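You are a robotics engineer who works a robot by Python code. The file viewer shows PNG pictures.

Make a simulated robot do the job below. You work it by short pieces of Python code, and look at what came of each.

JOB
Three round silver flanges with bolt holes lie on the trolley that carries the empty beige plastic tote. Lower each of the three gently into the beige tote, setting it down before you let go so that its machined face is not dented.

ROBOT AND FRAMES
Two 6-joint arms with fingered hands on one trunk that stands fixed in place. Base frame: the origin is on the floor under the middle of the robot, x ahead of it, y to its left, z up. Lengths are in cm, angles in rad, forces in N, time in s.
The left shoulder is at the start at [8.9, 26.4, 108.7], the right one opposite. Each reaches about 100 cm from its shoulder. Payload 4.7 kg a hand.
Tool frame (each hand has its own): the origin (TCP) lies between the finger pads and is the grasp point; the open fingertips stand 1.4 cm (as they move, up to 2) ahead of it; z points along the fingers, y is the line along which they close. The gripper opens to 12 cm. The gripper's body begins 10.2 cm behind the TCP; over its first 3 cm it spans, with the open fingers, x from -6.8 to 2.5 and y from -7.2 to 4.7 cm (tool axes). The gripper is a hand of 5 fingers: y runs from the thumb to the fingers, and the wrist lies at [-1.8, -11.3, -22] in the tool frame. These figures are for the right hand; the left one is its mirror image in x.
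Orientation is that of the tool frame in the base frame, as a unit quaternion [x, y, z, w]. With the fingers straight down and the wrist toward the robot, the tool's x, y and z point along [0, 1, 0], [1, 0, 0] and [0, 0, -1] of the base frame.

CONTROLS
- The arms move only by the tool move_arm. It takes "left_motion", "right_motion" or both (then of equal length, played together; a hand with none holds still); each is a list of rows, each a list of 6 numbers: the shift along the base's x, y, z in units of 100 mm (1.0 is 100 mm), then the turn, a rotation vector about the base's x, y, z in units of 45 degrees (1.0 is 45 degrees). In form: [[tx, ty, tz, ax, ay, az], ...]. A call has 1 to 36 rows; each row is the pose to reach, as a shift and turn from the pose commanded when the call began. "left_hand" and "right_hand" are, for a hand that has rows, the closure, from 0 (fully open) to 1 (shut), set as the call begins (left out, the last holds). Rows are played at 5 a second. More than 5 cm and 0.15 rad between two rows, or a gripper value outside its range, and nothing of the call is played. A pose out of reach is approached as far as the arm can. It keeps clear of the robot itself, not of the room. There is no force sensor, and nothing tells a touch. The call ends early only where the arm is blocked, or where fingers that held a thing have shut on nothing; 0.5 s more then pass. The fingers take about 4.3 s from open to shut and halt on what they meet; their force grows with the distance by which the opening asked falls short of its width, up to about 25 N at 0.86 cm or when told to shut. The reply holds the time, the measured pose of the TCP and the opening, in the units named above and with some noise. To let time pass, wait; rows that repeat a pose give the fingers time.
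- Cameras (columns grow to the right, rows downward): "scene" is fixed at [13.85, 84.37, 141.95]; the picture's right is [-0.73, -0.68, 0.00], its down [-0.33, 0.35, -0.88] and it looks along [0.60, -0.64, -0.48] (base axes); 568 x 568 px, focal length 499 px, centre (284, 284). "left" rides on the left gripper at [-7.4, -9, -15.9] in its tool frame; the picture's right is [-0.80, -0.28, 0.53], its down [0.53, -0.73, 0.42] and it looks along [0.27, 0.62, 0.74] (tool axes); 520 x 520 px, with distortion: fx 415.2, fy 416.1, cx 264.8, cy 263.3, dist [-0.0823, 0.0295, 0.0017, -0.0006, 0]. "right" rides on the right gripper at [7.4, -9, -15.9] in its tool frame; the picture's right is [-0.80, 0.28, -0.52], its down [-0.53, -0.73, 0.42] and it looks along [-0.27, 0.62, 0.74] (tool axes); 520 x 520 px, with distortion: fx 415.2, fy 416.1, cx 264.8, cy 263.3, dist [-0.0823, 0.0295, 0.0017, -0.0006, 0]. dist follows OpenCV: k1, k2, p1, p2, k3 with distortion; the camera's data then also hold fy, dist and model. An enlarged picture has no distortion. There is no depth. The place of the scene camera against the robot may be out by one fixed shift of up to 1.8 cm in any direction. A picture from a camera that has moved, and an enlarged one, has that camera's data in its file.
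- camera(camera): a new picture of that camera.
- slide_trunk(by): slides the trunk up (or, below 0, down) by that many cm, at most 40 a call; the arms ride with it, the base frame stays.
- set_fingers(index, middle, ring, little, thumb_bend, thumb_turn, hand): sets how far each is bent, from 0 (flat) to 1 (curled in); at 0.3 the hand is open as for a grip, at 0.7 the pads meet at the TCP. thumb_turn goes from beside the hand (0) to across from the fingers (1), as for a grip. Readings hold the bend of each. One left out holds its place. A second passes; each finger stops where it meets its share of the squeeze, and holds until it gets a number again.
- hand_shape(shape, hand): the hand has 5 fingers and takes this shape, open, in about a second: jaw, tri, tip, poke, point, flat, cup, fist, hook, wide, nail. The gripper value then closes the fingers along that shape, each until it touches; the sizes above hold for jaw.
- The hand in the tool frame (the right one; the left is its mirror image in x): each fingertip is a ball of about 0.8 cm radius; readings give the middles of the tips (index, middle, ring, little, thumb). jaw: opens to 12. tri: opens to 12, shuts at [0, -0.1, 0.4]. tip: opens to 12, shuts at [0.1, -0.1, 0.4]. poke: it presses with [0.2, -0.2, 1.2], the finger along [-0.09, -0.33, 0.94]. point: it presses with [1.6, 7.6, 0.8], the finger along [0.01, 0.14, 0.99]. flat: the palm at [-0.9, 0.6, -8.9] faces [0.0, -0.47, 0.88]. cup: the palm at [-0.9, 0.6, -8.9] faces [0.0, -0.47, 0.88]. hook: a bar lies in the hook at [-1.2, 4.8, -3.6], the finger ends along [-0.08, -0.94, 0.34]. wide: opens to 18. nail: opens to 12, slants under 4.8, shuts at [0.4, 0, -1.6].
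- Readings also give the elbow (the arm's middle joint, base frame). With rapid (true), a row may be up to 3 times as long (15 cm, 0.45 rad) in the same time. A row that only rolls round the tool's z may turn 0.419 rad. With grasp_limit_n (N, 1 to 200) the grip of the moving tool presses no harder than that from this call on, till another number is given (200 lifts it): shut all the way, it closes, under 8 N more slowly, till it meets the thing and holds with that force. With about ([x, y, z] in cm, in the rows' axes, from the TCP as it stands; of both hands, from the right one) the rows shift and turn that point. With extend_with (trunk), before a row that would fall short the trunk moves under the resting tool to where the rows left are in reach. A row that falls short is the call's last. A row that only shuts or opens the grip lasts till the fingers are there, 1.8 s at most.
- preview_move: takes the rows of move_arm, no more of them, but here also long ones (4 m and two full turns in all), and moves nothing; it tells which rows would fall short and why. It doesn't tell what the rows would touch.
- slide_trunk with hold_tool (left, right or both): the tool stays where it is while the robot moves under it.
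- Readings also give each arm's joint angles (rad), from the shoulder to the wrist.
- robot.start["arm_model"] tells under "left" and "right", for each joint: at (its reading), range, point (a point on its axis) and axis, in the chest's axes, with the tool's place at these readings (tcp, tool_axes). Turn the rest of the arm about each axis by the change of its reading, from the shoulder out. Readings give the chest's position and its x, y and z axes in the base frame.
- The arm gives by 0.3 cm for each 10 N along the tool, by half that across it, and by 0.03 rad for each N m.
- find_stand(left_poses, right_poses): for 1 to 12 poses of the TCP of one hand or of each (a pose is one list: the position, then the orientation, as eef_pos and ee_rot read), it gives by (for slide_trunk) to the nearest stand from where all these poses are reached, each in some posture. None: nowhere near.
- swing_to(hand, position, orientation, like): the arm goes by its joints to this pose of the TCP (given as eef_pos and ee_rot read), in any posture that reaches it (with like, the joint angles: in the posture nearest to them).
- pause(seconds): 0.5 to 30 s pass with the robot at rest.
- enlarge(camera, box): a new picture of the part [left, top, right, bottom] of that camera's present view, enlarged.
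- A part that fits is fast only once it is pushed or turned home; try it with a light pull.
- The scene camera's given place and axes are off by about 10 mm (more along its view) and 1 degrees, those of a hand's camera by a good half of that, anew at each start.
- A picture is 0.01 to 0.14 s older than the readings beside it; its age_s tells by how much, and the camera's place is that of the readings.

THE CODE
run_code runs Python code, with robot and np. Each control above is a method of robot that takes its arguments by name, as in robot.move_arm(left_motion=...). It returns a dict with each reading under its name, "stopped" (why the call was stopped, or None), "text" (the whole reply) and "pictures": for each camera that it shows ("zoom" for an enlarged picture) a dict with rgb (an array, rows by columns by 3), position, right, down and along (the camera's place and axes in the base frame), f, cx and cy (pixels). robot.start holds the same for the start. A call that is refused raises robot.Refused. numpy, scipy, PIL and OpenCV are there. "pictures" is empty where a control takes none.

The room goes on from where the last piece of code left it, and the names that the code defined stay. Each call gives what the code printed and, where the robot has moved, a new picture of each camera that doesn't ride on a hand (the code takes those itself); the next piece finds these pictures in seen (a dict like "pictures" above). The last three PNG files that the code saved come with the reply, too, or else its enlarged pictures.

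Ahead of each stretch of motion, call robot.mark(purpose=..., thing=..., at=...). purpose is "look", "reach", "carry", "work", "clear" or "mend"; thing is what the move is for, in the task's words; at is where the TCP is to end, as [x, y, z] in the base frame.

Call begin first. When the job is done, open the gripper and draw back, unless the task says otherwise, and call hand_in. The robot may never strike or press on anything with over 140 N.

Request:
begin()

```text
The code runs in /workdir/runs/start0.
time_s: 0.0
left_eef_pos: [27.81, 33.37, 116.16]
left_ee_rot: [0.707, 0.707, -0.001, -0.001]
left_width: 11.96
left_shape: jaw
left_bend: [0.3, 0.3, 0.3, 0.3, 0.3, 0.97]
left_fingertips: [[-0.7, 6.79, 0.45], [1.34, 6.83, 0.52], [3.24, 6.88, -0.02], [5.09, 6.68, -2.19], [-0.03, -6.95, 0.26]]
left_joint angles: [0.993, 2.316, 0.0, 2.489, -0.871, 1.269, -2.185]
left_elbow: [-4.72, 59.49, 132.34]
right_eef_pos: [70.82, 5.09, 133.8]
right_ee_rot: [0.707, 0.707, -0.001, 0.0]
right_width: 11.97
right_shape: jaw
right_bend: [0.3, 0.3, 0.3, 0.3, 0.3, 0.97]
right_fingertips: [[0.71, 6.86, 0.3], [-1.3, 6.87, 0.44], [-3.33, 6.94, -0.05], [-5.14, 6.7, -2.19], [-0.05, -6.9, 0.37]]
right_joint angles: [2.077, 0.099, 0.0, 0.668, 0.225, -2.021, 0.487]
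right_elbow: [44.0, -10.64, 130.55]
trunk travel left (down, up): [-55.4, 38.6]
chest position: [0.3, 0.2, 107.43]
chest axes: [[1.0, 0.0, -0.0029], [0.0, 1.0, -0.0022], [0.0029, 0.0022, 1.0]]
at 0 s; pictures: scene
```

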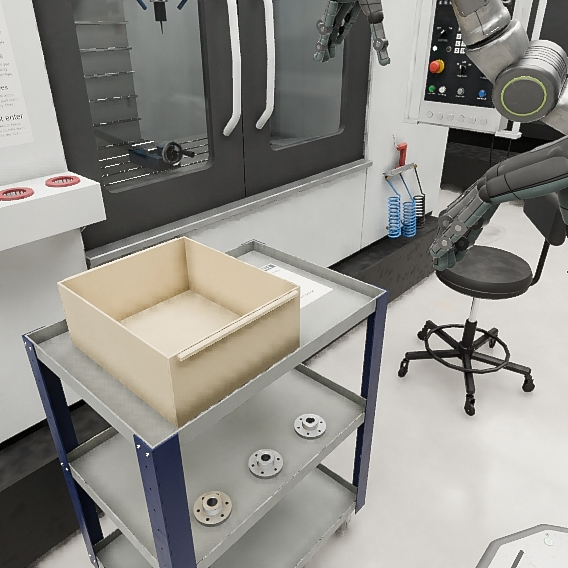

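```python
import numpy as np, json
from PIL import Image
print(robot.start.keys())
print(robot.start['arm_model'])
p=robot.start['pictures']['scene']
print({k:v for k,v in p.items() if k!='rgb'})
z=robot.enlarge(camera='scene',box=[170,380,360,568])
Image.fromarray(z['pictures']['zoom']['rgb']).save('z1.png')
print({k:v for k,v in z['pictures']['zoom'].items() if k!='rgb'})
for c in ['left','right']:
    r=robot.camera(camera=c)
    print(r['text'])
    Image.fromarray(r['pictures'][c]['rgb']).save(c+'.png')
    print({k:v for k,v in r['pictures'][c].items() if k!='rgb'})
    globals()['pic0_'+c]=r['pictures'][c]
```

```text
dict_keys(['stopped', 'text', 'time_s', 'left_eef_pos', 'left_ee_rot', 'left_width', 'left_shape', 'left_bend', 'left_fingertips', 'left_joint angles', 'left_elbow', 'right_eef_pos', 'right_ee_rot', 'right_width', 'right_shape', 'right_bend', 'right_fingertips', 'right_joint angles', 'right_elbow', 'trunk travel left (down, up)', 'chest position', 'chest axes', 'pictures', 'arm_model'])
{'left': {'at': [0.99292, 2.31692, 0.0, 2.48971, -0.87057, 1.26903, -2.18585], 'range': [[-1.15192, 2.96706], [-0.40143, 2.56563], [0.0, 0.0], [0.03491, 2.51327], [-2.86234, 2.86234], [-2.00713, 2.00713], [-3.00197, 3.00197]], 'point': [[6.69, 18.89, 0.09], [8.55, 26.15, 1.08], [3.91, 36.28, 7.39], [-5.18, 59.12, 24.7], [1.96, 51.89, 28.72], [15.67, 34.6, 30.82], [19.01, 34.61, 26.44]], 'axis': [[0.0009, -0.9547, -0.2976], [0.5439, -0.2493, 0.8013], [0.0, 0.0, 0.0], [0.7567, 0.5585, -0.3399], [-0.6184, 0.7801, -0.0947], [0.6499, 0.5754, 0.4966], [-0.6057, -0.0026, 0.7957]], 'slides': [False, False, False, False, False, False, False], 'tcp': [27.12, 32.88, 8.84], 'tool_axes': [[-0.0001, 1.0, 0.0032], [1.0, 0.0001, 0.0048], [0.0048, 0.0032, -1.0]]}, 'right': {'at': [2.07642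, 0.09896, 0.0, 0.66811, 0.22427, -2.02127, 0.48625], 'range': [[-1.15192, 2.96706], [-0.40143, 2.56563], [0.0, 0.0], [0.03491, 2.51327], [-2.86234, 2.86234], [-2.00713, 2.00713], [-3.00197, 3.00197]], 'point': [[6.69, -19.36, 0.01], [8.63, -25.94, 3.17], [19.6, -21.71, 8.26], [43.61, -11.02, 22.85], [50.43, -6.64, 30.18], [58.64, 2.63, 48.56], [61.97, 2.64, 44.19]], 'axis': [[-0.0009, -0.956, 0.2935], [0.4868, -0.2567, -0.835], [0.0, 0.0, 0.0], [0.1736, -0.9084, 0.3805], [0.3704, 0.4182, 0.8294], [0.3722, -0.8849, 0.28], [0.6049, 0.0025, -0.7963]], 'slides': [False, False, False, False, False, False, False], 'tcp': [70.07, 4.48, 26.58], 'tool_axes': [[-0.0001, 1.0, 0.0031], [1.0, 0.0001, 0.0039], [0.0039, 0.0031, -1.0]]}}
{'position': array([ 13.85,  84.37, 141.95]), 'right': array([-0.7317, -0.6816,  0.    ]), 'down': array([-0.3275,  0.3515, -0.877 ]), 'along': array([ 0.5978, -0.6417, -0.4804]), 'f': 498.9, 'cx': 284.0, 'cy': 284.0, 'age_s': 0.073}
{'position': array([ 13.85,  84.37, 141.95]), 'right': array([-0.7317, -0.6816,  0.    ]), 'down': array([-0.3275,  0.3515, -0.877 ]), 'along': array([ 0.5978, -0.6417, -0.4804]), 'f': 1491.3, 'cx': 340.8, 'cy': -281.0, 'age_s': 0.073}
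taken
{'position': array([ 18.88,  26.01, 132.28]), 'right': array([-0.2802, -0.8044, -0.5238]), 'down': array([-0.7321,  0.5321, -0.4254]), 'along': array([ 0.6209,  0.2643, -0.738 ]), 'f': 415.2, 'cx': 264.8, 'cy': 263.3, 'fy': 416.1, 'dist': array([-0.0823,  0.0295,  0.0017, -0.0006,  0.    ]), 'model': 'radial', 'age_s': 0.081}
taken
{'position': array([ 61.72,  12.6 , 149.77]), 'right': array([ 0.2795, -0.8037,  0.5253]), 'down': array([-0.7341, -0.5315, -0.4225]), 'along': array([ 0.6189, -0.2676, -0.7385]), 'f': 415.2, 'cx': 264.8, 'cy': 263.3, 'fy': 416.1, 'dist': array([-0.0823,  0.0295,  0.0017, -0.0006,  0.    ]), 'model': 'radial', 'age_s': 0.086}
at 0 s; pictures: z1.png, left.png, right.png
```

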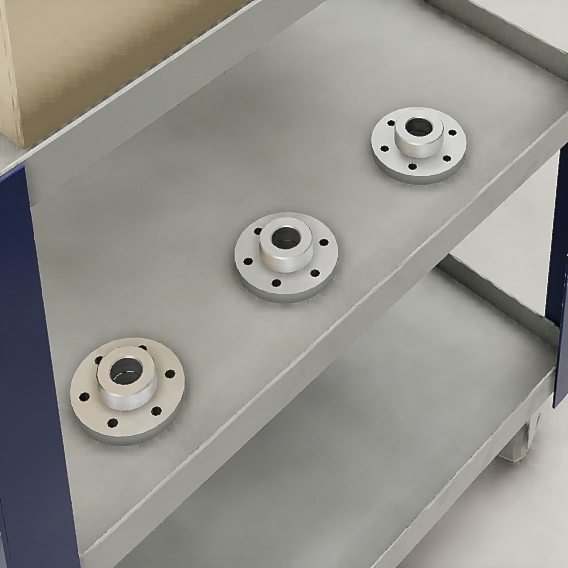

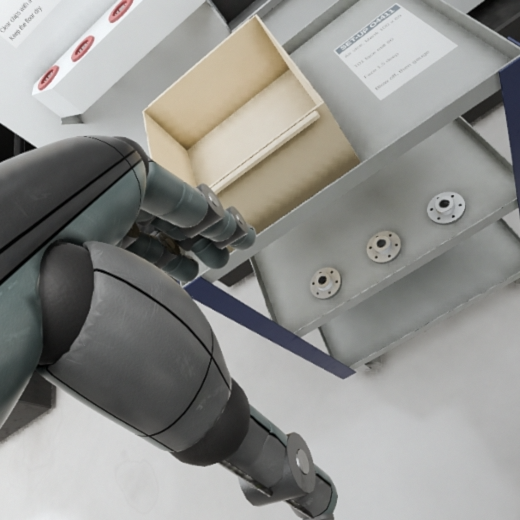

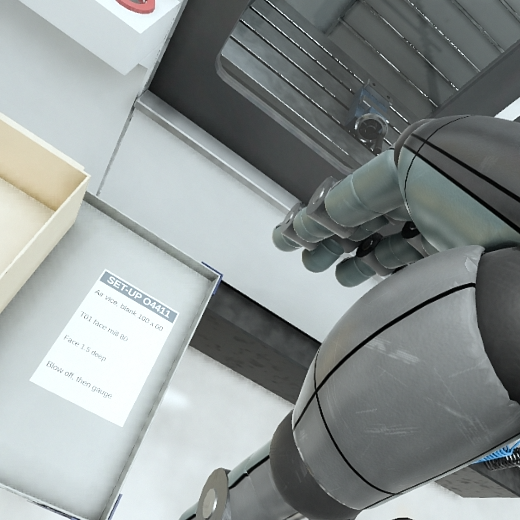

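```python
import cv2
S0=robot.start['pictures']['scene']
def zoom(cam,box,name=None):
    z=robot.enlarge(camera=cam,box=box)['pictures']['zoom']
    if name: Image.fromarray(z['rgb']).save(name)
    return z
def ray(p,u,v):
    if 'dist' in p and p['dist'] is not None and np.any(p['dist']):
        K=np.array([[p['f'],0,p['cx']],[0,p.get('fy',p['f']),p['cy']],[0,0,1]])
        x,y=cv2.undistortPoints(np.array([[[u,v]]],float),K,np.array(p['dist']))[0,0]
    else:
        x=(u-p['cx'])/p['f'];y=(v-p['cy'])/p.get('fy',p['f'])
    d=x*p['right']+y*p['down']+p['along']
    return np.array(p['position'],float),d/np.linalg.norm(d)
def tri(*obs):
    A=np.zeros((3,3));b=np.zeros(3);rs=[]
    for p,u,v in obs:
        o,d=ray(p,u,v);M=np.eye(3)-np.outer(d,d);A+=M;b+=M@o;rs.append((o,M))
    X=np.linalg.solve(A,b)
    return X.round(2),[round(float(np.linalg.norm(M@(X-o))),2) for o,M in rs]
def onz(p,u,v,z):
    o,d=ray(p,u,v);return (o+d*(z-o[2])/d[2]).round(2)
def proj(p,X):
    d=np.array(X,float)-p['position'];c=np.array([d@p['right'],d@p['down'],d@p['along']])
    x,y=c[0]/c[2],c[1]/c[2]
    if 'dist' in p and p['dist'] is not None and np.any(p['dist']):
        k1,k2,p1,p2,k3=p['dist'];r2=x*x+y*y;s=1+k1*r2+k2*r2*r2
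        x,y=x*s+2*p1*x*y+p2*(r2+2*x*x),y*s+p1*(r2+2*y*y)+2*p2*x*y
    return np.array([p['f']*x+p['cx'],p.get('fy',p['f'])*y+p['cy']])
ZS1=z['pictures']['zoom']
ZL1=zoom('left',[280,130,500,350],'a.png')
ZL2=zoom('left',[120,0,400,280],'b.png')
ZS2=zoom('scene',[10,190,400,568],'c.png')
for q in (ZL1,ZL2,ZS2): print({k:v for k,v in q.items() if k!='rgb'},q['rgb'].shape)
```

```text
{'position': array([ 18.88,  26.01, 132.28]), 'right': array([-0.2802, -0.8044, -0.5238]), 'down': array([-0.7321,  0.5321, -0.4254]), 'along': array([ 0.6209,  0.2643, -0.738 ]), 'f': 946.6, 'cx': -34.8, 'cy': 316.0, 'age_s': 0.081} (520, 520, 3)
{'position': array([ 18.88,  26.01, 132.28]), 'right': array([-0.2802, -0.8044, -0.5238]), 'down': array([-0.7321,  0.5321, -0.4254]), 'along': array([ 0.6209,  0.2643, -0.738 ]), 'f': 741.1, 'cx': 268.6, 'cy': 489.3, 'age_s': 0.081} (520, 520, 3)
{'position': array([ 13.85,  84.37, 141.95]), 'right': array([-0.7317, -0.6816,  0.    ]), 'down': array([-0.3275,  0.3515, -0.877 ]), 'along': array([ 0.5978, -0.6417, -0.4804]), 'f': 726.5, 'cx': 399.1, 'cy': 154.4, 'age_s': 0.073} (568, 568, 3)
at 0 s; pictures: a.png, b.png, c.png
```

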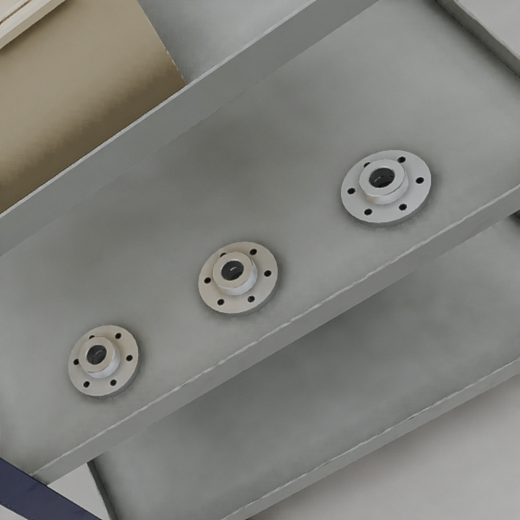

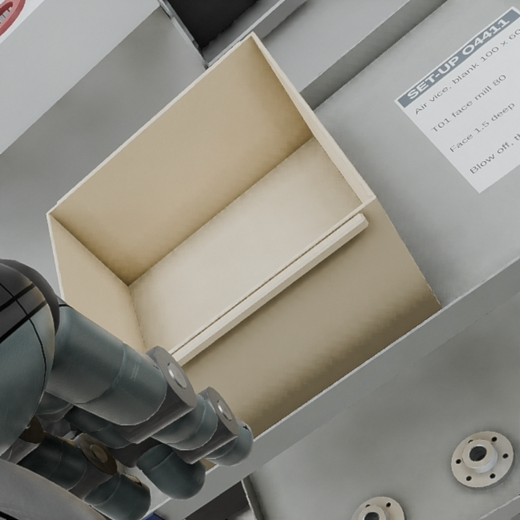

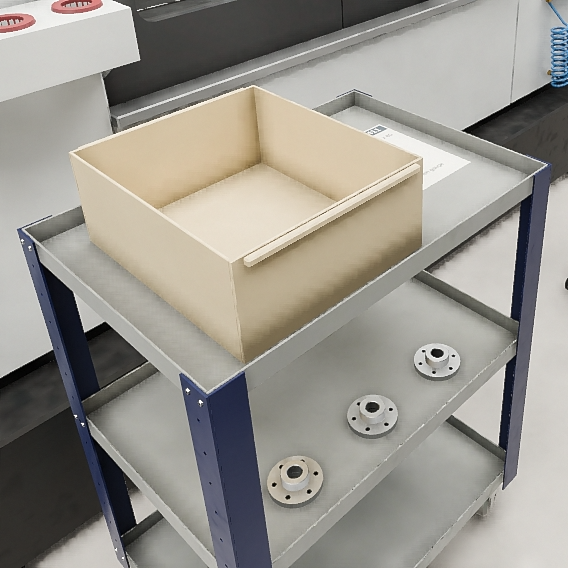

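```python
L0=pic0_left;R0=pic0_right
print('f1',tri((ZS1,126,370),(ZL1,96.5,353.5)))
print('f2',tri((ZS1,286,237),(ZL1,232.5,270)))
print('f3',tri((ZS1,419,127),(ZL1,382,177.5)))
print('tote far-left',tri((ZS2,70,153),(ZL2,48,213)))
print('tote far-right',tri((ZS2,254,86),(ZL2,252,33),(R0,88,175)))
print('tote near-right',tri((ZS2,422,158),(ZL2,376,198)))
print('tote floor far-right',tri((ZS2,261,162),(ZL2,314,137)))
print('paper', tri((ZS2,471,162),(L0,459,46),(R0,123,427)))
print('top near right corner', tri((ZS2,549,164),(L0,520,52)))
print('top far right corner', tri((ZS2,355,90),(R0,222,275)))
print('mid far right', tri((ZS2,423,271),(L0,460,117)))
```

```text
f1 (array([73.2 , 43.12, 50.75]), [0.14, 0.14])
f2 (array([73.07, 27.07, 51.02]), [0.03, 0.03])
f3 (array([73.16, 10.96, 50.96]), [0.03, 0.03])
tote far-left (array([103.16,  52.32,  95.86]), [0.1, 0.1])
tote far-right (array([101.06,  23.52,  97.13]), [0.18, 0.99, 0.84])
tote near-right (array([67.28, 22.58, 96.48]), [0.21, 0.21])
tote floor far-right (array([102.82,  22.65,  82.38]), [0.16, 0.16])
paper (array([ 7.570e+01, -2.000e-02,  8.348e+01]), [0.48, 0.7, 0.42])
top near right corner (array([63.47, -2.86, 86.75]), [0.02, 0.02])
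top far right corner (array([106.82,  -3.17,  86.13]), [0.06, 0.06])
mid far right (array([90.36, -4.39, 51.67]), [0.58, 0.58])
at 0 s; pictures: none, as the robot has not moved
```

```python
print('top near left',onz(ZS2,207,394,86.6),'far left',onz(ZS2,19,230,86.6))
print('tote near left',onz(ZS2,231,263,96.4))
ZS3=zoom('scene',[180,475,250,545],'a.png')
ZL3=zoom('left',[410,170,490,250],'b.png')
ZS4=zoom('scene',[280,270,420,440],'c.png')
for q in (ZS3,ZL3,ZS4): print({k:v for k,v in q.items() if k!='rgb'},q['rgb'].shape)
```

```text
top near left [62.99 59.52 86.6 ] far left [105.5   60.31  86.6 ]
tote near left [67.34 52.23 96.4 ]
{'position': array([ 13.85,  84.37, 141.95]), 'right': array([-0.7317, -0.6816,  0.    ]), 'down': array([-0.3275,  0.3515, -0.877 ]), 'along': array([ 0.5978, -0.6417, -0.4804]), 'f': 4047.9, 'cx': 843.9, 'cy': -1549.8, 'age_s': 0.073} (568, 568, 3)
{'position': array([ 18.88,  26.01, 132.28]), 'right': array([-0.2802, -0.8044, -0.5238]), 'down': array([-0.7321,  0.5321, -0.4254]), 'along': array([ 0.6209,  0.2643, -0.738 ]), 'f': 2543.7, 'cx': -899.1, 'cy': 595.4, 'age_s': 0.081} (520, 520, 3)
{'position': array([ 13.85,  84.37, 141.95]), 'right': array([-0.7317, -0.6816,  0.    ]), 'down': array([-0.3275,  0.3515, -0.877 ]), 'along': array([ 0.5978, -0.6417, -0.4804]), 'f': 1666.8, 'cx': 63.5, 'cy': 46.8, 'age_s': 0.073} (568, 568, 3)
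at 0 s; pictures: a.png, b.png, c.png
```

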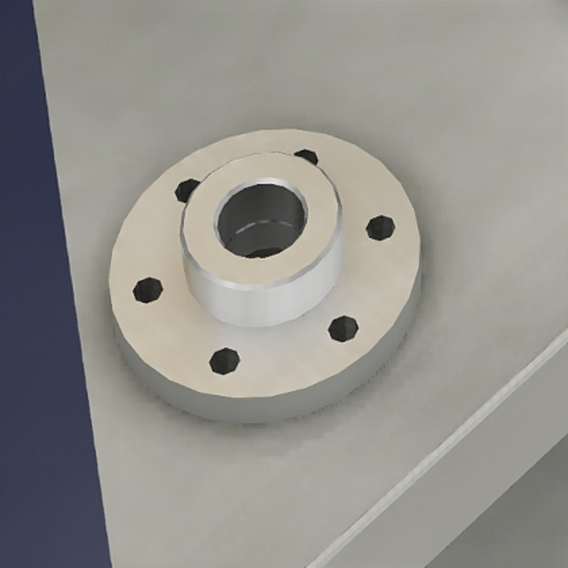

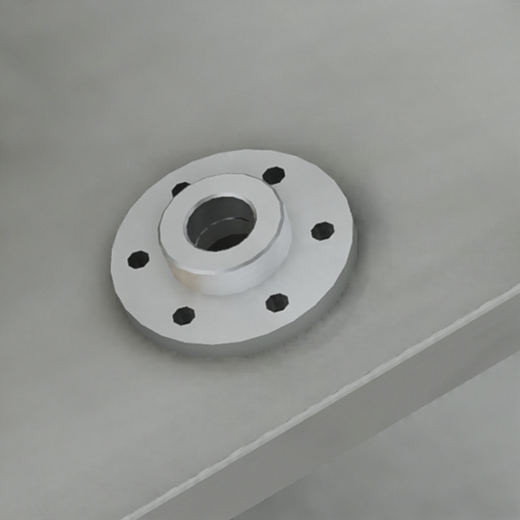

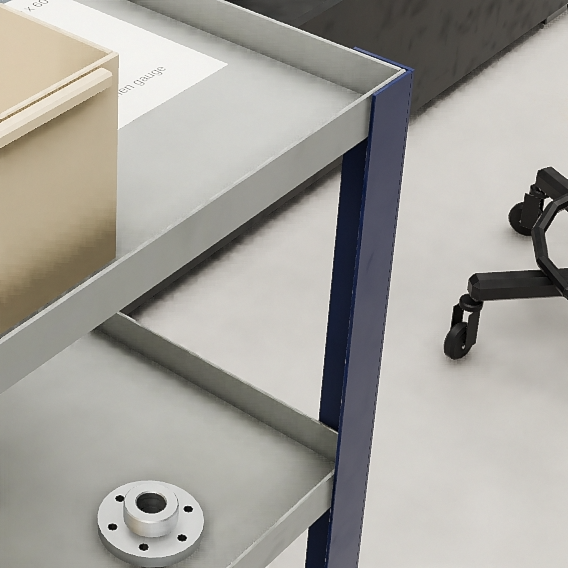

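```python
c=onz(ZS3,261,218,50.9);print(c)
for dz in [0,1,1.5,2,2.5,3,3.5]:
    print(dz,proj(ZS3,c-[0,0,dz]))
for (u,v) in [(181,232),(342,205),(245,287),(275,152)]: print('hub',np.linalg.norm(onz(ZS3,u,v,50.8)[:2]-c[:2]))
for (u,v) in [(109,280),(421,243),(245,398),(280,129)]: print('disc',np.linalg.norm(onz(ZS3,u,v,48.9)[:2]-c[:2]))
for z_ in [47.5,47.7,47.9]: print('bot',np.linalg.norm(onz(ZS3,250,423,z_)[:2]-c[:2]))
def onx(p,u,v,x):
    o,d=ray(p,u,v);return (o+d*(x-o[0])/d[0]).round(2)
print('top rim',onx(ZS4,370,95,63.3),onx(ZS4,368,137,63.3),onx(ZS4,0,343,63.3),onx(ZS4,0,393,63.3))
print('mid rim',onx(ZS4,333,470,63.3),onx(ZS4,331,505,63.3),onx(ZS1,80,557,63.3))
print('mid rim L',onx(ZL1,33,474,63.3),onx(ZL1,46,486,63.3),onx(ZL1,519,186,63.3),onx(ZL1,519,210,63.3))
print('top rim L',onx(ZL1,0,214,63.3),onx(ZL1,0,255,63.3),onx(ZL1,309,0,63.3),onx(ZL1,380,0,63.3))
print('posts', onx(ZS4,372,95,63.3),onx(ZS4,413,70,63.3),onx(ZS2,244,374,63.1),onx(ZS2,207,398,63.1))
```

```text
[72.92 43.24 50.9 ]
0 [260.8816116 217.9233872]
1 [263.52574116 243.42037865]
1.5 [264.83883247 256.08234432]
2 [266.14599547 268.68714417]
2.5 [267.44727023 281.23516446]
3 [268.74269644 293.72678799]
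3.5 [270.03231345 306.16239412]
hub 2.068139260301398
hub 2.110663402819127
hub 1.98040399918804
hub 2.107534104113145
disc 4.09859732103558
disc 4.074567461706829
disc 3.767014733180634
disc 4.355800730061009
bot 3.47047547174735
bot 3.617637350536954
bot 3.7576721517450102
top rim [63.3   1.89 86.84] [63.3   1.6  83.48] [63.3  36.16 86.51] [63.3  36.24 83.2 ]
mid rim [63.3   1.69 54.23] [63.3   1.46 50.55] [63.3  54.7  53.11]
mid rim L [63.3  53.43 53.72] [63.3 53.8 50.3] [63.3   3.75 53.72] [63.3   4.1  50.12]
top rim L [63.3  37.44 86.45] [63.3  39.55 82.99] [63.3  14.06 86.54] [63.3  10.11 82.89]
posts [63.3   1.64 86.73] [63.3  -3.3  86.56] [63.1  55.05 85.9 ] [63.1  59.54 85.98]
at 0 s; pictures: none, as the robot has not moved
```

```python
from scipy.spatial.transform import Rotation as Rot
from scipy.optimize import least_squares
AM=robot.start['arm_model']
def fk(q,side='left',chest=np.array([0.3,0.2,107.43])):
    m=AM[side];R=np.eye(3);t=np.zeros(3);pts=[];axs=[]
    for i in range(7):
        p=np.array(m['point'][i]);a=np.array(m['axis'][i])
        pts.append(R@p+t+chest);axs.append(R@a)
        if np.linalg.norm(a)>0:
            Ri=Rot.from_rotvec(a/np.linalg.norm(a)*(q[i]-m['at'][i])).as_matrix()
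            t=t+R@(p-Ri@p);R=R@Ri
    return R@np.array(m['tcp'])+t+chest, R@np.array(m['tool_axes']).T, np.array(pts),np.array(axs)
idx=[0,1,3,4,5,6]
def ik(pos,Rm,q0,chest,side='left'):
    rg=np.array(AM[side]['range'])
    def f(x):
        q=np.zeros(7);q[idx]=x
        p,R,_,_=fk(q,side,chest)
        return np.r_[p-pos,30*Rot.from_matrix(R@Rm.T).as_rotvec()]
    s=least_squares(f,np.clip(np.array(q0)[idx],rg[idx,0]+1e-4,rg[idx,1]-1e-4),bounds=(rg[idx,0],rg[idx,1]))
    q=np.zeros(7);q[idx]=s.x
    return q,np.linalg.norm(s.fun)
RD=np.array([[0,1,0],[1,0,0],[0,0,-1.]]).T
def Ryaw(d): return Rot.from_euler('z',d,degrees=True).as_matrix()@RD
np.set_printoptions(precision=2,suppress=True,linewidth=160)
q0=np.array(AM['left']['at'])
def follow(q,p0,p1,R0_,R1_,ch0,ch1,n=15):
    rv=Rot.from_matrix(R1_@R0_.T).as_rotvec();emax=0
    for s in np.linspace(0,1,n)[1:]:
        q,e=ik(p0+(p1-p0)*s,Rot.from_rotvec(rv*s).as_matrix()@R0_,q,ch0+(ch1-ch0)*s);emax=max(e,emax)
    return q,emax
ch0=np.array([0.3,0.2,107.43])
for dz in [0,-10,-20,-30]:
  for yaw in [0,-25]:
    ch=ch0+[0,0,dz];print('dz',dz,'yaw',yaw)
    q,e=follow(q0,np.array([27.8,33.4,116.2+dz]),np.array([52,43,66.]),RD,Ryaw(yaw),ch,ch)
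    pp=np.array([52,43,66.]);print('  pre',q,round(e,2))
    for P in [[73,43,50],[73,11,50],[53,11,60],[53,30,102],[80,37,102],[82,37,85.5],[92,37,88]]:
        q,e=follow(q,pp,np.array(P,float),Ryaw(yaw),Ryaw(yaw),ch,ch,6);pp=np.array(P,float)
        _,_,pts,ax=fk(q,'left',ch)
        print('  ',P,q,round(e,2),'elbow',pts[3],'wrist',pts[5],'ax',ax[5])
```

```text
2] [ 0.85  1.01  0.    2.35 -1.88  2.01 -2.15] 8.1 elbow [35.2  58.58 98.52] wrist [ 40.09  36.98 122.66] ax [0.68 0.55 0.49]
   [80, 37, 102] [ 1.14  0.62  0.    1.37 -2.6   1.86 -2.95] 4.32 elbow [47.26 43.17 99.6 ] wrist [ 68.65  38.79 124.03] ax [0.15 0.98 0.11]
   [82, 37, 85.5] [ 0.91  0.52  0.    1.35 -2.69  1.61 -3.  ] 0.0 elbow [43.68 42.12 89.24] wrist [ 70.65  38.79 107.53] ax [0.12 0.99 0.09]
   [92, 37, 88] [ 1.13  0.46  0.    0.93 -2.79  1.4  -3.  ] 3.4 elbow [48.51 37.41 96.57] wrist [ 78.56  37.16 109.61] ax [0.02 1.   0.07]
dz 0 yaw -25
  pre [-0.71  1.98  0.    2.23 -2.86  0.14 -1.81] 16.33
   [73, 43, 50] [ 0.35  0.38  0.    1.4  -2.84  1.05 -3.  ] 21.17 elbow [25.41 41.39 71.58] wrist [58.06 41.26 74.37] ax [0.03 1.   0.08]
   [73, 11, 50] [ 0.58  0.02  0.    1.16 -2.86  1.16 -3.  ] 15.32 elbow [33.68 25.08 73.5 ] wrist [66.02 20.05 75.  ] ax [ 0.19  0.96 -0.21]
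   [53, 11, 60] [ 0.26  0.06  0.    2.08 -2.73  1.78 -3.  ] 14.13 elbow [21.27 28.55 67.1 ] wrist [47.04 25.63 87.11] ax [ 0.33  0.92 -0.23]
   [53, 30, 102] [ 0.91  0.92  0.    2.25 -1.78  2.01 -2.51] 8.13 elbow [38.27 55.55 97.82] wrist [ 43.44  36.53 123.99] ax [0.77 0.53 0.36]
   [80, 37, 102] [ 1.05  0.71  0.    1.51 -2.26  1.8  -3.  ] 7.31 elbow [44.58 47.49 97.95] wrist [ 64.64  41.78 123.22] ax [0.37 0.93 0.01]
   [82, 37, 85.5] [ 0.81  0.6   0.    1.55 -2.42  1.61 -3.  ] 9.93 elbow [40.53 46.12 87.55] wrist [ 65.58  40.99 108.04] ax [ 0.29  0.96 -0.01]
   [92, 37, 88] [ 0.98  0.51  0.    1.25 -2.58  1.47 -3.  ] 14.06 elbow [45.38 41.12 91.75] wrist [ 72.79  38.58 109.51] ax [ 0.17  0.99 -0.02]
dz -10 yaw 0
  pre [-0.73  2.57  0.    2.21 -2.86  0.27 -0.92] 9.21
   [73, 43, 50] [-0.84  2.57  0.    1.93 -2.86  0.06 -0.91] 31.79 elbow [ 27.78  53.03 123.18] wrist [44.94 54.91 95.34] ax [ 0.74 -0.56  0.38]
   [73, 11, 50] [-0.57  2.57  0.    2.3  -2.86  0.17 -0.77] 47.23 elbow [ 23.14  51.52 128.01] wrist [ 38.92  44.73 100.11] ax [ 0.62 -0.63  0.47]
   [53, 11, 60] [-0.48  2.57  0.    2.51 -2.86  0.27 -0.76] 43.98 elbow [ 21.35  51.11 129.31] wrist [ 33.54  40.29 100.89] ax [ 0.58 -0.66  0.47]
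   [53, 30, 102] [ 0.1   2.57  0.    2.22 -1.02  0.42 -2.46] 24.96 elbow [  7.57  49.77 133.59] wrist [ 36.43  39.55 121.92] ax [0.51 0.79 0.34]
   [80, 37, 102] [-0.28  2.57  0.    1.87 -0.64  0.08 -3.  ] 20.52 elbow [ 16.98  50.39 131.62] wrist [ 46.71  49.48 117.88] ax [0.1  1.   0.01]
   [82, 37, 85.5] [-0.58  2.57  0.    1.85 -1.57 -0.21 -2.15] 22.62 elbow [ 23.3   51.56 127.89] wrist [ 48.35  53.44 106.84] ax [0.56 0.6  0.57]
   [92, 37, 88] [-0.6   2.57  0.    1.74 -1.67 -0.29 -2.03] 30.09 elbow [ 23.73  51.67 127.54] wrist [ 49.91  55.78 108.29] ax [0.54 0.51 0.67]
dz -10 yaw -25
  pre [ 0.14  1.04  0.    2.14 -2.05  1.32 -3.  ] 3.3
   [73, 43, 50] [ 0.37  0.54  0.    1.63 -2.58  1.29 -3.  ] 13.75 elbow [25.92 47.42 64.95] wrist [56.86 44.53 75.34] ax [0.14 0.99 0.02]
   [73, 11, 50] [ 0.61  0.04  0.    1.42 -2.86  1.42 -3.  ] 12.87 elbow [34.62 25.55 64.2 ] wrist [65.09 20.06 74.92] ax [ 0.26  0.95 -0.17]
   [53, 11, 60] [ 0.38  0.08  0.    2.24 -2.68  1.99 -3.  ] 11.42 elbow [26.48 28.64 59.22] wrist [45.59 24.58 85.52] ax [ 0.46  0.88 -0.14]
   [53, 30, 102] [ 1.11  1.01  0.    2.12 -1.63  2.01 -2.48] 4.53 elbow [39.33 56.38 96.12] wrist [ 42.73  38.16 123.14] ax [0.78 0.51 0.37]
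   [80, 37, 102] [ 1.23  0.74  0.    1.41 -2.23  1.89 -3.  ] 7.55 elbow [46.57 46.53 95.1 ] wrist [ 64.24  41.83 122.29] ax [0.38 0.93 0.01]
   [82, 37, 85.5] [ 0.96  0.66  0.    1.51 -2.33  1.71 -3.  ] 8.72 elbow [43.48 46.76 83.76] wrist [ 65.81  41.37 107.12] ax [0.33 0.94 0.  ]
   [92, 37, 88] [ 1.11  0.57  0.    1.24 -2.5   1.57 -3.  ] 13.53 elbow [47.21 41.93 87.45] wrist [ 72.25  39.29 108.41] ax [ 0.2   0.98 -0.03]
dz -20 yaw 0
  pre [-0.6   2.57  0.    2.25 -2.86  0.29 -0.9 ] 2.14
   [73, 43, 50] [-0.76  2.57  0.    1.93 -2.86  0.04 -0.9 ] 25.2 elbow [ 26.51  52.53 114.79] wrist [45.89 53.98 88.41] ax [ 0.69 -0.57  0.44]
   [73, 11, 50] [-0.47  2.57  0.    2.31 -2.86  0.16 -0.75] 41.75 elbow [ 21.16  51.08 119.44] wrist [38.93 43.55 92.96] ax [ 0.56 -0.64  0.52]
   [53, 11, 60] [-0.36  2.57  0.    2.51 -2.86  0.23 -0.73] 38.52 elbow [ 18.72  50.64 120.83] wrist [33.71 39.33 93.99] ax [ 0.5  -0.68  0.53]
   [53, 30, 102] [ 0.24  2.57  0.    2.07 -0.73  0.62 -2.72] 20.69 elbow [  4.    49.81 123.43] wrist [ 35.31  40.74 120.08] ax [0.35 0.92 0.16]
   [80, 37, 102] [-0.16  2.57  0.    1.8  -0.59  0.22 -3.  ] 21.66 elbow [ 14.    50.07 122.65] wrist [ 45.71  49.31 114.44] ax [ 0.08  1.   -0.01]
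   [82, 37, 85.5] [-0.44  2.57  0.    1.79 -2.31 -0.17 -1.37] 21.65 elbow [ 20.56  50.96 119.82] wrist [ 48.92  52.87 103.52] ax [ 0.56 -0.12  0.82]
   [92, 37, 88] [-0.49  2.57  0.    1.69 -2.07 -0.26 -1.59] 29.25 elbow [ 21.51  51.15 119.21] wrist [ 50.33  55.39 104.21] ax [0.52 0.12 0.85]
dz -20 yaw -25
  pre [ 0.27  1.25  0.    2.18 -1.84  1.33 -2.88] 2.07
   [73, 43, 50] [ 0.45  0.66  0.    1.73 -2.42  1.43 -3.  ] 10.81 elbow [28.41 51.21 59.32] wrist [57.01 45.84 74.38] ax [0.25 0.97 0.02]
   [73, 11, 50] [ 0.69  0.05  0.    1.59 -2.86  1.64 -3.  ] 9.76 elbow [37.33 25.45 56.48] wrist [64.07 19.24 74.37] ax [ 0.32  0.94 -0.11]
   [53, 11, 60] [ 0.48  0.11  0.    2.31 -2.63  2.01 -3.  ] 8.39 elbow [30.26 29.35 51.3 ] wrist [44.76 24.28 80.24] ax [ 0.53  0.85 -0.06]
   [53, 30, 102] [ 1.28  1.07  0.    1.97 -1.54  2.01 -2.51] 6.64 elbow [39.38 56.26 92.66] wrist [ 41.54  40.29 121.18] ax [0.76 0.54 0.36]
   [80, 37, 102] [ 1.41  0.76  0.    1.28 -2.23  1.95 -3.  ] 8.8 elbow [47.51 44.94 92.33] wrist [ 63.14  41.73 120.94] ax [ 0.37  0.93 -0.01]
   [82, 37, 85.5] [ 1.13  0.7   0.    1.44 -2.28  1.81 -3.  ] 8.5 elbow [45.88 46.43 80.57] wrist [ 65.71  41.54 106.19] ax [0.35 0.94 0.  ]
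   [92, 37, 88] [ 1.25  0.62  0.    1.18 -2.46  1.65 -3.  ] 13.68 elbow [48.62 41.81 83.76] wrist [ 71.53  39.57 107.07] ax [ 0.22  0.97 -0.04]
dz -30 yaw 0
  pre [ 0.53  1.31  0.    2.27 -1.9   1.67 -2.33] 0.41
   [73, 43, 50] [ 0.64  0.66  0.    1.64 -2.54  1.6  -2.93] 0.0 elbow [34.85 49.99 53.92] wrist [61.65 44.79 72.03] ax [0.17 0.98 0.13]
   [73, 11, 50] [ 0.8   0.12  0.    1.67 -2.86  1.81 -2.86] 6.84 elbow [41.19 27.26 50.45] wrist [63.94 20.24 72.96] ax [ 0.33  0.94 -0.  ]
   [53, 11, 60] [ 0.55  0.08  0.    2.36 -2.86  2.01 -2.8 ] 12.52 elbow [32.93 27.6  42.95] wrist [43.59 22.89 73.57] ax [0.38 0.93 0.04]
   [53, 30, 102] [ 1.38  1.18  0.    1.94 -1.62  2.01 -2.23] 12.72 elbow [36.56 58.04 87.27] wrist [ 36.9   42.05 115.86] ax [0.62 0.64 0.46]
   [80, 37, 102] [ 1.74  0.67  0.    0.88 -2.69  1.96 -3.  ] 11.61 elbow [47.82 37.77 94.13] wrist [ 65.36  38.04 121.8 ] ax [0.03 1.   0.02]
   [82, 37, 85.5] [ 1.43  0.64  0.    1.1  -2.63  1.9  -3.  ] 3.6 elbow [49.48 40.44 81.38] wrist [ 69.7   38.59 107.09] ax [0.09 0.99 0.07]
   [92, 37, 88] [ 1.6   0.57  0.    0.69 -2.79  1.6  -3.  ] 6.09 elbow [50.28 35.39 87.34] wrist [ 75.93  36.54 107.69] ax [-0.03  1.    0.03]
dz -30 yaw -25
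  pre [ 0.45  1.41  0.    2.14 -1.63  1.38 -2.83] 1.4
   [73, 43, 50] [ 0.57  0.76  0.    1.75 -2.28  1.54 -3.  ] 8.21 elbow [31.8  53.61 54.57] wrist [57.81 46.55 73.21] ax [0.32 0.95 0.04]
   [73, 11, 50] [ 0.81  0.1   0.    1.69 -2.79  1.82 -3.  ] 6.86 elbow [41.18 26.36 50.43] wrist [63.22 19.3  73.62] ax [ 0.41  0.91 -0.06]
   [53, 11, 60] [ 0.65  0.28  0.    2.33 -2.38  2.01 -2.81] 8.63 elbow [36.8  35.34 47.23] wrist [45.17 26.26 77.58] ax [0.69 0.72 0.1 ]
   [53, 30, 102] [ 1.44  1.09  0.    1.81 -1.53  2.01 -2.56] 7.81 elbow [39.45 55.15 87.92] wrist [ 40.36  42.42 118.1 ] ax [0.74 0.59 0.33]
   [80, 37, 102] [ 1.59  0.76  0.    1.14 -2.27  1.98 -3.  ] 11.0 elbow [47.31 42.96 89.37] wrist [ 61.39  41.48 118.92] ax [ 0.34  0.94 -0.03]
   [82, 37, 85.5] [ 1.3   0.73  0.    1.33 -2.26  1.88 -3.  ] 10.39 elbow [47.4  45.32 77.68] wrist [ 65.02  41.54 105.04] ax [ 0.35  0.94 -0.01]
   [92, 37, 88] [ 1.4   0.65  0.    1.09 -2.44  1.7  -3.  ] 14.61 elbow [49.32 40.97 80.38] wrist [ 70.42  39.54 105.4 ] ax [ 0.22  0.97 -0.05]
at 0 s; pictures: none, as the robot has not moved
```

```python
rgL=np.array(AM['left']['range'])
def margin(q): return float(np.min(np.minimum(q-rgL[:,0],rgL[:,1]-q)[idx]))
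qn=np.array([0.6,0.6,0,1.5,0.5,-1.4,0.2])
for dz in [0,8]:
  for yaw in [0,-20,-40]:
    ch=ch0+[0,0,dz];print('dz',dz,'yaw',yaw)
    for P in [[73,43,50],[73,27,50],[73,11,50],[54,11,60],[54,37,85],[55,37,98],[62,37,103],[82,37,102],[90,37,102],[82,37,85.5]]:
        q,e=ik(np.array(P,float),Ryaw(yaw),qn,ch)
        _,_,pts,ax=fk(q,'left',ch)
        print('  ',P,q[idx],'e%.1f m%.2f'%(e,margin(q)),'el',pts[3].round(0),'wr',pts[5].round(0))
```

```text
dz 0 yaw 0
   [73, 43, 50] [ 0.44  0.41  1.14  0.43 -0.96 -0.05] e0.0 m0.82 el [29. 42. 74.] wr [62. 45. 72.]
   [73, 27, 50] [ 0.44  0.14  1.28  0.1  -1.06  0.1 ] e0.0 m0.55 el [29. 31. 71.] wr [62. 29. 72.]
   [73, 11, 50] [ 0.5  -0.13  1.21 -0.21 -1.05  0.22] e0.0 m0.27 el [30. 19. 72.] wr [62. 13. 72.]
   [54, 11, 60] [ 0.09 -0.4   2.03 -0.34 -1.45 -0.15] e0.7 m0.00 el [13. 10. 69.] wr [43. 14. 82.]
   [54, 37, 85] [ 0.46  0.83  2.33  0.82 -1.92  0.68] e0.0 m0.09 el [27. 57. 84.] wr [ 43.  39. 107.]
   [55, 37, 98] [ 0.75  1.    2.26  1.12 -2.01  0.82] e0.6 m0.00 el [33. 59. 96.] wr [ 43.  39. 120.]
   [62, 37, 103] [ 0.9   0.92  2.02  1.03 -2.01  0.64] e2.0 m0.00 el [38. 56. 98.] wr [ 50.  41. 124.]
   [82, 37, 102] [ 1.18  0.6   1.27  0.52 -1.81  0.15] e0.0 m0.20 el [ 48.  42. 101.] wr [ 71.  39. 124.]
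   [90, 37, 102] [ 1.37  0.54  0.78  0.42 -1.54  0.  ] e0.0 m0.46 el [ 50.  37. 108.] wr [ 79.  39. 124.]
   [82, 37, 85.5] [ 0.91  0.52  1.35  0.45 -1.61  0.15] e0.0 m0.40 el [44. 42. 89.] wr [ 71.  39. 108.]
dz 0 yaw -20
   [73, 43, 50] [ 0.49  0.47  1.01  0.77 -0.97 -0.56] e0.0 m0.87 el [31. 44. 76.] wr [63. 49. 72.]
   [73, 27, 50] [ 0.47  0.21  1.21  0.42 -1.05 -0.33] e0.0 m0.61 el [30. 34. 72.] wr [63. 33. 72.]
   [73, 11, 50] [ 0.51 -0.06  1.19  0.11 -1.04 -0.2 ] e0.0 m0.34 el [31. 22. 72.] wr [63. 17. 72.]
   [54, 11, 60] [ 0.12 -0.29  2.04 -0.07 -1.54 -0.39] e0.0 m0.11 el [15. 14. 67.] wr [44. 17. 82.]
   [54, 37, 85] [ 0.42  0.95  2.25  1.07 -1.66  0.39] e0.0 m0.27 el [25. 60. 87.] wr [ 44.  43. 107.]
   [55, 37, 98] [ 0.72  1.08  2.18  1.31 -1.79  0.51] e0.0 m0.22 el [31. 61. 97.] wr [ 45.  43. 120.]
   [62, 37, 103] [ 0.92  0.93  1.93  1.19 -1.94  0.35] e0.0 m0.07 el [38. 56. 99.] wr [ 52.  43. 125.]
   [82, 37, 102] [ 1.2   0.65  1.16  0.76 -1.75 -0.16] e0.0 m0.26 el [ 48.  44. 102.] wr [ 72.  43. 124.]
   [90, 37, 102] [ 1.44  0.58  0.57  0.65 -1.48 -0.4 ] e0.0 m0.52 el [ 50.  38. 111.] wr [ 80.  43. 124.]
   [82, 37, 85.5] [ 0.93  0.57  1.24  0.71 -1.55 -0.2 ] e0.0 m0.45 el [44. 44. 91.] wr [ 72.  43. 108.]
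dz 0 yaw -40
   [73, 43, 50] [ 0.59  0.5   0.79  1.03 -1.07 -1.06] e0.0 m0.76 el [34. 44. 79.] wr [65. 52. 72.]
   [73, 27, 50] [ 0.54  0.27  1.07  0.71 -1.11 -0.77] e0.0 m0.67 el [33. 36. 74.] wr [65. 36. 72.]
   [73, 11, 50] [ 0.57  0.01  1.09  0.41 -1.09 -0.62] e0.0 m0.41 el [33. 25. 73.] wr [65. 20. 72.]
   [54, 11, 60] [ 0.18 -0.16  1.99  0.23 -1.64 -0.58] e0.0 m0.24 el [18. 20. 67.] wr [46. 20. 82.]
   [54, 37, 85] [ 0.42  0.99  2.13  1.31 -1.55  0.02] e0.0 m0.38 el [24. 61. 89.] wr [ 46.  46. 107.]
   [55, 37, 98] [ 0.7   1.11  2.06  1.51 -1.68  0.14] e0.0 m0.33 el [30. 62. 98.] wr [ 47.  46. 120.]
   [62, 37, 103] [ 0.92  0.96  1.81  1.39 -1.86  0.02] e0.0 m0.15 el [38. 57. 99.] wr [ 54.  46. 125.]
   [82, 37, 102] [ 1.26  0.67  0.97  0.94 -1.75 -0.53] e0.0 m0.26 el [ 48.  44. 105.] wr [ 74.  46. 124.]
   [90, 37, 102] [ 1.6   0.6   0.17  0.8  -1.42 -0.89] e1.2 m0.14 el [ 50.  37. 118.] wr [ 81.  45. 124.]
   [82, 37, 85.5] [ 0.99  0.6   1.06  0.92 -1.57 -0.59] e0.0 m0.44 el [45. 44. 94.] wr [ 74.  46. 108.]
dz 8 yaw 0
   [73, 43, 50] [ 0.49  0.36  0.83  0.48 -0.71 -0.18] e0.0 m0.77 el [31. 40. 82.] wr [62. 45. 72.]
   [73, 27, 50] [ 0.46  0.13  1.01  0.1  -0.81  0.08] e0.0 m0.53 el [30. 30. 79.] wr [62. 29. 72.]
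   [73, 11, 50] [ 0.53 -0.11  0.92 -0.24 -0.79  0.3 ] e0.0 m0.29 el [31. 20. 80.] wr [62. 13. 72.]
   [54, 11, 60] [ 0.01 -0.39  1.86 -0.33 -1.2  -0.11] e0.0 m0.01 el [11. 11. 76.] wr [43. 13. 82.]
   [54, 37, 85] [ 0.3   0.69  2.29  0.62 -1.81  0.52] e0.0 m0.20 el [23. 53. 86.] wr [ 43.  39. 107.]
   [55, 37, 98] [ 0.59  0.89  2.3   0.92 -1.98  0.73] e0.0 m0.03 el [31. 57. 96.] wr [ 44.  39. 120.]
   [62, 37, 103] [ 0.77  0.82  2.07  0.87 -2.01  0.59] e0.4 m0.00 el [37. 54. 99.] wr [ 51.  39. 125.]
   [82, 37, 102] [ 1.04  0.57  1.34  0.49 -1.73  0.16] e0.0 m0.28 el [ 46.  42. 103.] wr [ 71.  39. 124.]
   [90, 37, 102] [ 1.23  0.51  0.88  0.42 -1.48  0.02] e0.0 m0.52 el [ 49.  38. 109.] wr [ 79.  39. 124.]
   [82, 37, 85.5] [ 0.81  0.47  1.31  0.41 -1.48  0.12] e0.0 m0.53 el [41. 41. 93.] wr [ 71.  39. 108.]
dz 8 yaw -20
   [73, 43, 50] [ 0.56  0.41  0.65  0.9  -0.75 -0.82] e0.0 m0.61 el [34. 41. 85.] wr [63. 49. 72.]
   [73, 27, 50] [ 0.5   0.19  0.92  0.48 -0.81 -0.45] e0.0 m0.59 el [31. 33. 80.] wr [63. 33. 72.]
   [73, 11, 50] [ 0.55 -0.05  0.89  0.14 -0.78 -0.24] e0.0 m0.35 el [32. 22. 80.] wr [63. 17. 72.]
   [54, 11, 60] [ 0.05 -0.27  1.86 -0.03 -1.3  -0.41] e0.0 m0.13 el [12. 15. 75.] wr [44. 17. 82.]
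   [54, 37, 85] [ 0.28  0.81  2.21  0.9  -1.6   0.25] e0.0 m0.30 el [21. 57. 89.] wr [ 44.  43. 107.]
   [55, 37, 98] [ 0.54  1.    2.22  1.16 -1.72  0.44] e0.0 m0.29 el [28. 61. 99.] wr [ 45.  43. 120.]
   [62, 37, 103] [ 0.75  0.89  1.99  1.1  -1.84  0.31] e0.0 m0.17 el [ 35.  56. 100.] wr [ 52.  43. 125.]
   [82, 37, 102] [ 1.06  0.62  1.23  0.74 -1.66 -0.16] e0.0 m0.34 el [ 46.  44. 104.] wr [ 72.  43. 124.]
   [90, 37, 102] [ 1.28  0.56  0.7   0.66 -1.44 -0.38] e0.0 m0.57 el [ 50.  39. 112.] wr [ 80.  43. 124.]
   [82, 37, 85.5] [ 0.84  0.52  1.21  0.68 -1.43 -0.25] e0.0 m0.58 el [42. 43. 95.] wr [ 72.  43. 108.]
dz 8 yaw -40
   [73, 43, 50] [ 0.78  0.44  0.17  1.24 -0.84 -1.53] e0.6 m0.14 el [41. 41. 91.] wr [65. 51. 72.]
   [73, 27, 50] [ 0.59  0.24  0.73  0.8  -0.89 -0.98] e0.0 m0.64 el [35. 34. 83.] wr [65. 36. 72.]
   [73, 11, 50] [ 0.62  0.01  0.76  0.5  -0.83 -0.76] e0.0 m0.41 el [35. 24. 82.] wr [65. 20. 72.]
   [54, 11, 60] [ 0.11 -0.15  1.81  0.25 -1.41 -0.66] e0.0 m0.25 el [15. 20. 74.] wr [46. 20. 82.]
   [54, 37, 85] [ 0.29  0.86  2.1   1.16 -1.51 -0.11] e0.0 m0.42 el [21. 58. 90.] wr [ 46.  46. 107.]
   [55, 37, 98] [ 0.53  1.03  2.1   1.38 -1.6   0.07] e0.0 m0.40 el [ 27.  62. 100.] wr [ 47.  46. 120.]
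   [62, 37, 103] [ 0.75  0.92  1.87  1.32 -1.76 -0.03] e0.0 m0.24 el [ 35.  57. 101.] wr [ 54.  46. 125.]
   [82, 37, 102] [ 1.11  0.64  1.04  0.94 -1.67 -0.54] e0.0 m0.34 el [ 47.  44. 107.] wr [ 74.  46. 124.]
   [90, 37, 102] [ 1.5   0.57  0.17  0.83 -1.35 -0.94] e0.4 m0.14 el [ 50.  37. 121.] wr [ 82.  46. 124.]
   [82, 37, 85.5] [ 0.9   0.55  1.02  0.9  -1.46 -0.66] e0.0 m0.55 el [43. 43. 98.] wr [ 74.  46. 108.]
at 0 s; pictures: none, as the robot has not moved
```

```python
def quat(Rm): return Rot.from_matrix(Rm).as_quat()
for P,yaw in [([50,43,60],-10),([46,43,62],-10)]:
    qt,e=ik(np.array(P,float),Ryaw(yaw),qn,ch0);print(P,qt,e)
    pa=fk(q0)[0];pb=np.array(P,float);u=(pb-pa)/np.linalg.norm(pb-pa)
    for s in np.linspace(0,1,11):
        p,R,pts,ax=fk(q0+(qt-q0)*s)
        d=p-pa;dev=np.linalg.norm(d-u*(d@u))
        print('  %.1f'%s,p.round(0),'dev %.0f'%dev,'tips',(p+R@[0,8.6,1]).round(0),'el',pts[3].round(0),'wr',pts[5].round(0))
print(robot.preview_move(left_motion=[[2.22,0.96,-5.6,0,0,-10/45]])['text'])
```

```text
[50, 43, 60] [-0.05  0.68  0.    2.04  0.65 -1.24  0.11] 4.644823668864595e-14
  0.0 [ 27.  33. 116.] dev 0 tips [ 36.  33. 115.] el [ -5.  59. 132.] wr [ 16.  35. 138.]
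  0.1 [ 30.  24. 118.] dev 9 tips [ 38.  24. 116.] el [  1.  63. 130.] wr [ 21.  37. 137.]
  0.2 [ 32.  19. 123.] dev 15 tips [ 40.  17. 120.] el [  7.  65. 126.] wr [ 26.  40. 135.]
  0.3 [ 37.  18. 129.] dev 19 tips [ 44.  15. 125.] el [ 12.  67. 121.] wr [ 31.  42. 131.]
  0.4 [ 45.  23. 134.] dev 24 tips [ 50.  18. 129.] el [ 16.  68. 115.] wr [ 36.  45. 126.]
  0.5 [ 54.  31. 132.] dev 31 tips [ 58.  24. 129.] el [ 18.  68. 108.] wr [ 39.  46. 120.]
  0.6 [ 63.  40. 124.] dev 36 tips [ 66.  32. 123.] el [ 19.  67. 100.] wr [ 42.  48. 113.]
  0.7 [ 67.  47. 109.] dev 36 tips [ 72.  40. 110.] el [18. 66. 93.] wr [ 43.  49. 106.]
  0.8 [67. 51. 91.] dev 29 tips [73. 45. 93.] el [16. 63. 86.] wr [43. 49. 98.]
  0.9 [61. 49. 74.] dev 17 tips [68. 46. 75.] el [12. 59. 80.] wr [42. 48. 90.]
  1.0 [50. 43. 60.] dev 0 tips [58. 42. 59.] el [ 8. 54. 74.] wr [39. 47. 82.]
[46, 43, 62] [-0.14  0.76  0.    2.16  0.68 -1.23  0.2 ] 8.929024588009505e-13
  0.0 [ 27.  33. 116.] dev 0 tips [ 36.  33. 115.] el [ -5.  59. 132.] wr [ 16.  35. 138.]
  0.1 [ 29.  24. 117.] dev 9 tips [ 38.  24. 115.] el [  1.  62. 130.] wr [ 21.  37. 137.]
  0.2 [ 32.  19. 121.] dev 15 tips [ 39.  17. 118.] el [  7.  65. 127.] wr [ 26.  39. 134.]
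  0.3 [ 36.  18. 127.] dev 18 tips [ 43.  15. 122.] el [ 11.  67. 122.] wr [ 31.  42. 130.]
  0.4 [ 44.  21. 131.] dev 23 tips [ 48.  17. 126.] el [ 15.  68. 116.] wr [ 34.  44. 125.]
  0.5 [ 53.  29. 130.] dev 28 tips [ 56.  22. 126.] el [ 17.  69. 109.] wr [ 37.  45. 119.]
  0.6 [ 60.  37. 122.] dev 33 tips [ 63.  29. 120.] el [ 17.  68. 102.] wr [ 39.  47. 113.]
  0.7 [ 65.  45. 108.] dev 34 tips [ 69.  37. 109.] el [16. 67. 95.] wr [ 40.  48. 106.]
  0.8 [63. 48. 91.] dev 28 tips [69. 42. 93.] el [13. 64. 88.] wr [40. 48. 98.]
  0.9 [57. 48. 75.] dev 16 tips [64. 44. 76.] el [ 9. 61. 82.] wr [38. 48. 91.]
  1.0 [46. 43. 62.] dev 0 tips [54. 42. 61.] el [ 5. 56. 77.] wr [35. 47. 84.]
left hand would fall short: row 1 (row 1: joint 3 at its end (1 is at the shoulder); short by 59.9 cm and 0.175 rad; another posture of the arm reaches the last pose; with extend_with the robot looks for a place from which the rows are in reach)
left fingertips at the last pose, as now bent (base frame): [[56.5, 41.0, 59.9], [56.8, 42.9, 59.8], [57.3, 44.9, 60.3], [57.4, 46.7, 62.5], [43.1, 44.0, 60.0]]
at 0 s; pictures: scene
```

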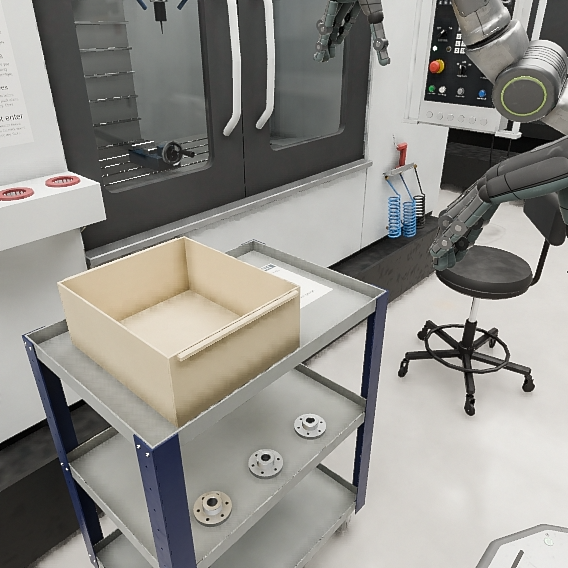

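```python
Ppre=np.array([52,43,60.]);YAW=-10
qt,e=ik(Ppre,Ryaw(YAW),qn,ch0)
N=24;ss=np.linspace(0,1,N+1)
def qpath(a,ss):
    A=np.zeros((3,7));A[:,idx]=a.reshape(3,6)
    return q0+np.outer(ss,qt-q0)+np.stack([np.sin((k+1)*np.pi*ss) for k in range(3)],1)@A
def cost(a):
    Q=qpath(a,ss);F=[fk(q) for q in Q];r=[]
    for i in range(N):
        r+=list(F[i+1][0]-F[i][0])+list(25*Rot.from_matrix(F[i+1][1]@F[i][1].T).as_rotvec())+list(8*(Q[i+1]-Q[i]))
    r+=list(200*np.maximum(0,Q-(rgL[:,1]-0.02))[:,idx].ravel())+list(200*np.maximum(0,(rgL[:,0]+0.05)-Q)[:,idx].ravel())
    return np.array(r)
sol=least_squares(cost,np.zeros(18),max_nfev=40)
for s,q in zip(ss[::2],qpath(sol.x,ss[::2])):
    p,R,pts,ax=fk(q)
    print('%.2f'%s,p.round(0),np.degrees(Rot.from_matrix(R@RD.T).as_rotvec()).round(0),q[idx],'el',pts[3].round(0),'wr',pts[5].round(0))
```

```text
0.00 [ 27.  33. 116.] [ 0. -0.  0.] [ 0.99  2.32  2.49 -0.87  1.27 -2.19] el [ -5.  59. 132.] wr [ 16.  35. 138.]
0.08 [ 30.  33. 113.] [-16.  18.  16.] [ 0.69  2.24  2.39 -0.8   1.27 -1.95] el [  1.  60. 133.] wr [ 25.  38. 136.]
0.17 [ 33.  33. 109.] [-29.  36.  35.] [ 0.39  2.15  2.29 -0.72  1.26 -1.73] el [  6.  62. 131.] wr [ 33.  43. 131.]
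0.25 [ 35.  33. 104.] [-43.  55.  56.] [ 0.1   2.05  2.2  -0.6   1.22 -1.55] el [ 10.  64. 128.] wr [ 38.  49. 123.]
0.33 [38. 34. 99.] [-57.  72.  76.] [-0.15  1.94  2.13 -0.45  1.13 -1.39] el [ 10.  67. 123.] wr [ 39.  54. 113.]
0.42 [40. 35. 95.] [-75.  88.  96.] [-0.36  1.8   2.12 -0.27  0.98 -1.26] el [  8.  68. 116.] wr [ 36.  58. 103.]
0.50 [42. 36. 91.] [  94. -101. -113.] [-0.51  1.63  2.17 -0.08  0.76 -1.12] el [  4.  69. 110.] wr [31. 58. 95.]
0.58 [43. 38. 87.] [ 81. -81. -93.] [-0.58  1.44  2.26  0.1   0.47 -0.96] el [ -1.  69. 103.] wr [26. 55. 90.]
0.67 [44. 40. 83.] [ 64. -64. -74.] [-0.58  1.25  2.35  0.26  0.13 -0.79] el [-5. 66. 96.] wr [23. 51. 88.]
0.75 [45. 41. 78.] [ 47. -49. -57.] [-0.5   1.06  2.4   0.39 -0.22 -0.58] el [-6. 63. 89.] wr [23. 48. 87.]
0.83 [47. 43. 72.] [ 31. -34. -42.] [-0.37  0.91  2.35  0.5  -0.57 -0.36] el [-3. 60. 83.] wr [26. 47. 85.]
0.92 [50. 44. 65.] [ 15. -18. -26.] [-0.2   0.78  2.2   0.58 -0.92 -0.14] el [ 2. 57. 77.] wr [33. 47. 84.]
1.00 [52. 43. 60.] [ -0.   0. -10.] [-0.01  0.67  1.99  0.65 -1.25  0.09] el [10. 53. 74.] wr [41. 47. 82.]
at 0 s; pictures: none, as the robot has not moved
```

```python
for P,yaw in [([38,45,66],-10),([38,43,62],-10),([36,40,62],-10),([40,43,62],-10)]:
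    qt,e=ik(np.array(P,float),Ryaw(yaw),qn,ch0)
    pa=fk(q0)[0];pb=np.array(P,float);u=(pb-pa)/np.linalg.norm(pb-pa)
    devs=[];xs=[]
    for s in np.linspace(0,1,31):
        p,R,pts,ax=fk(q0+(qt-q0)*s)
        d=p-pa;devs.append(np.linalg.norm(d-u*(d@u)))
        for t in ([0,8.6,1],[6,8,-2],[0,-8,1]):
            w=p+R@t
            if w[2]<100: xs.append(w[0])
    print(P,qt,round(e,2),'dev',round(max(devs)),'xmax',round(max(xs),1),'elbow',pts[3])
```

```text
[38, 45, 66] [-0.37  1.06  0.    2.35  0.72 -1.04  0.44] 0.0 dev 29 xmax 61.6 elbow [-2.03 63.63 87.8 ]
[38, 43, 62] [-0.35  0.85  0.    2.31  0.65 -1.12  0.3 ] 0.0 dev 30 xmax 63.5 elbow [-3.23 58.54 80.76]
[36, 40, 62] [-0.38  0.76  0.    2.39  0.58 -1.2   0.28] 0.0 dev 29 xmax 62.2 elbow [-4.82 55.59 78.16]
[40, 43, 62] [-0.3   0.83  0.    2.28  0.66 -1.15  0.27] 0.0 dev 31 xmax 65.0 elbow [-1.27 58.04 79.56]
at 0 s; pictures: none, as the robot has not moved
```

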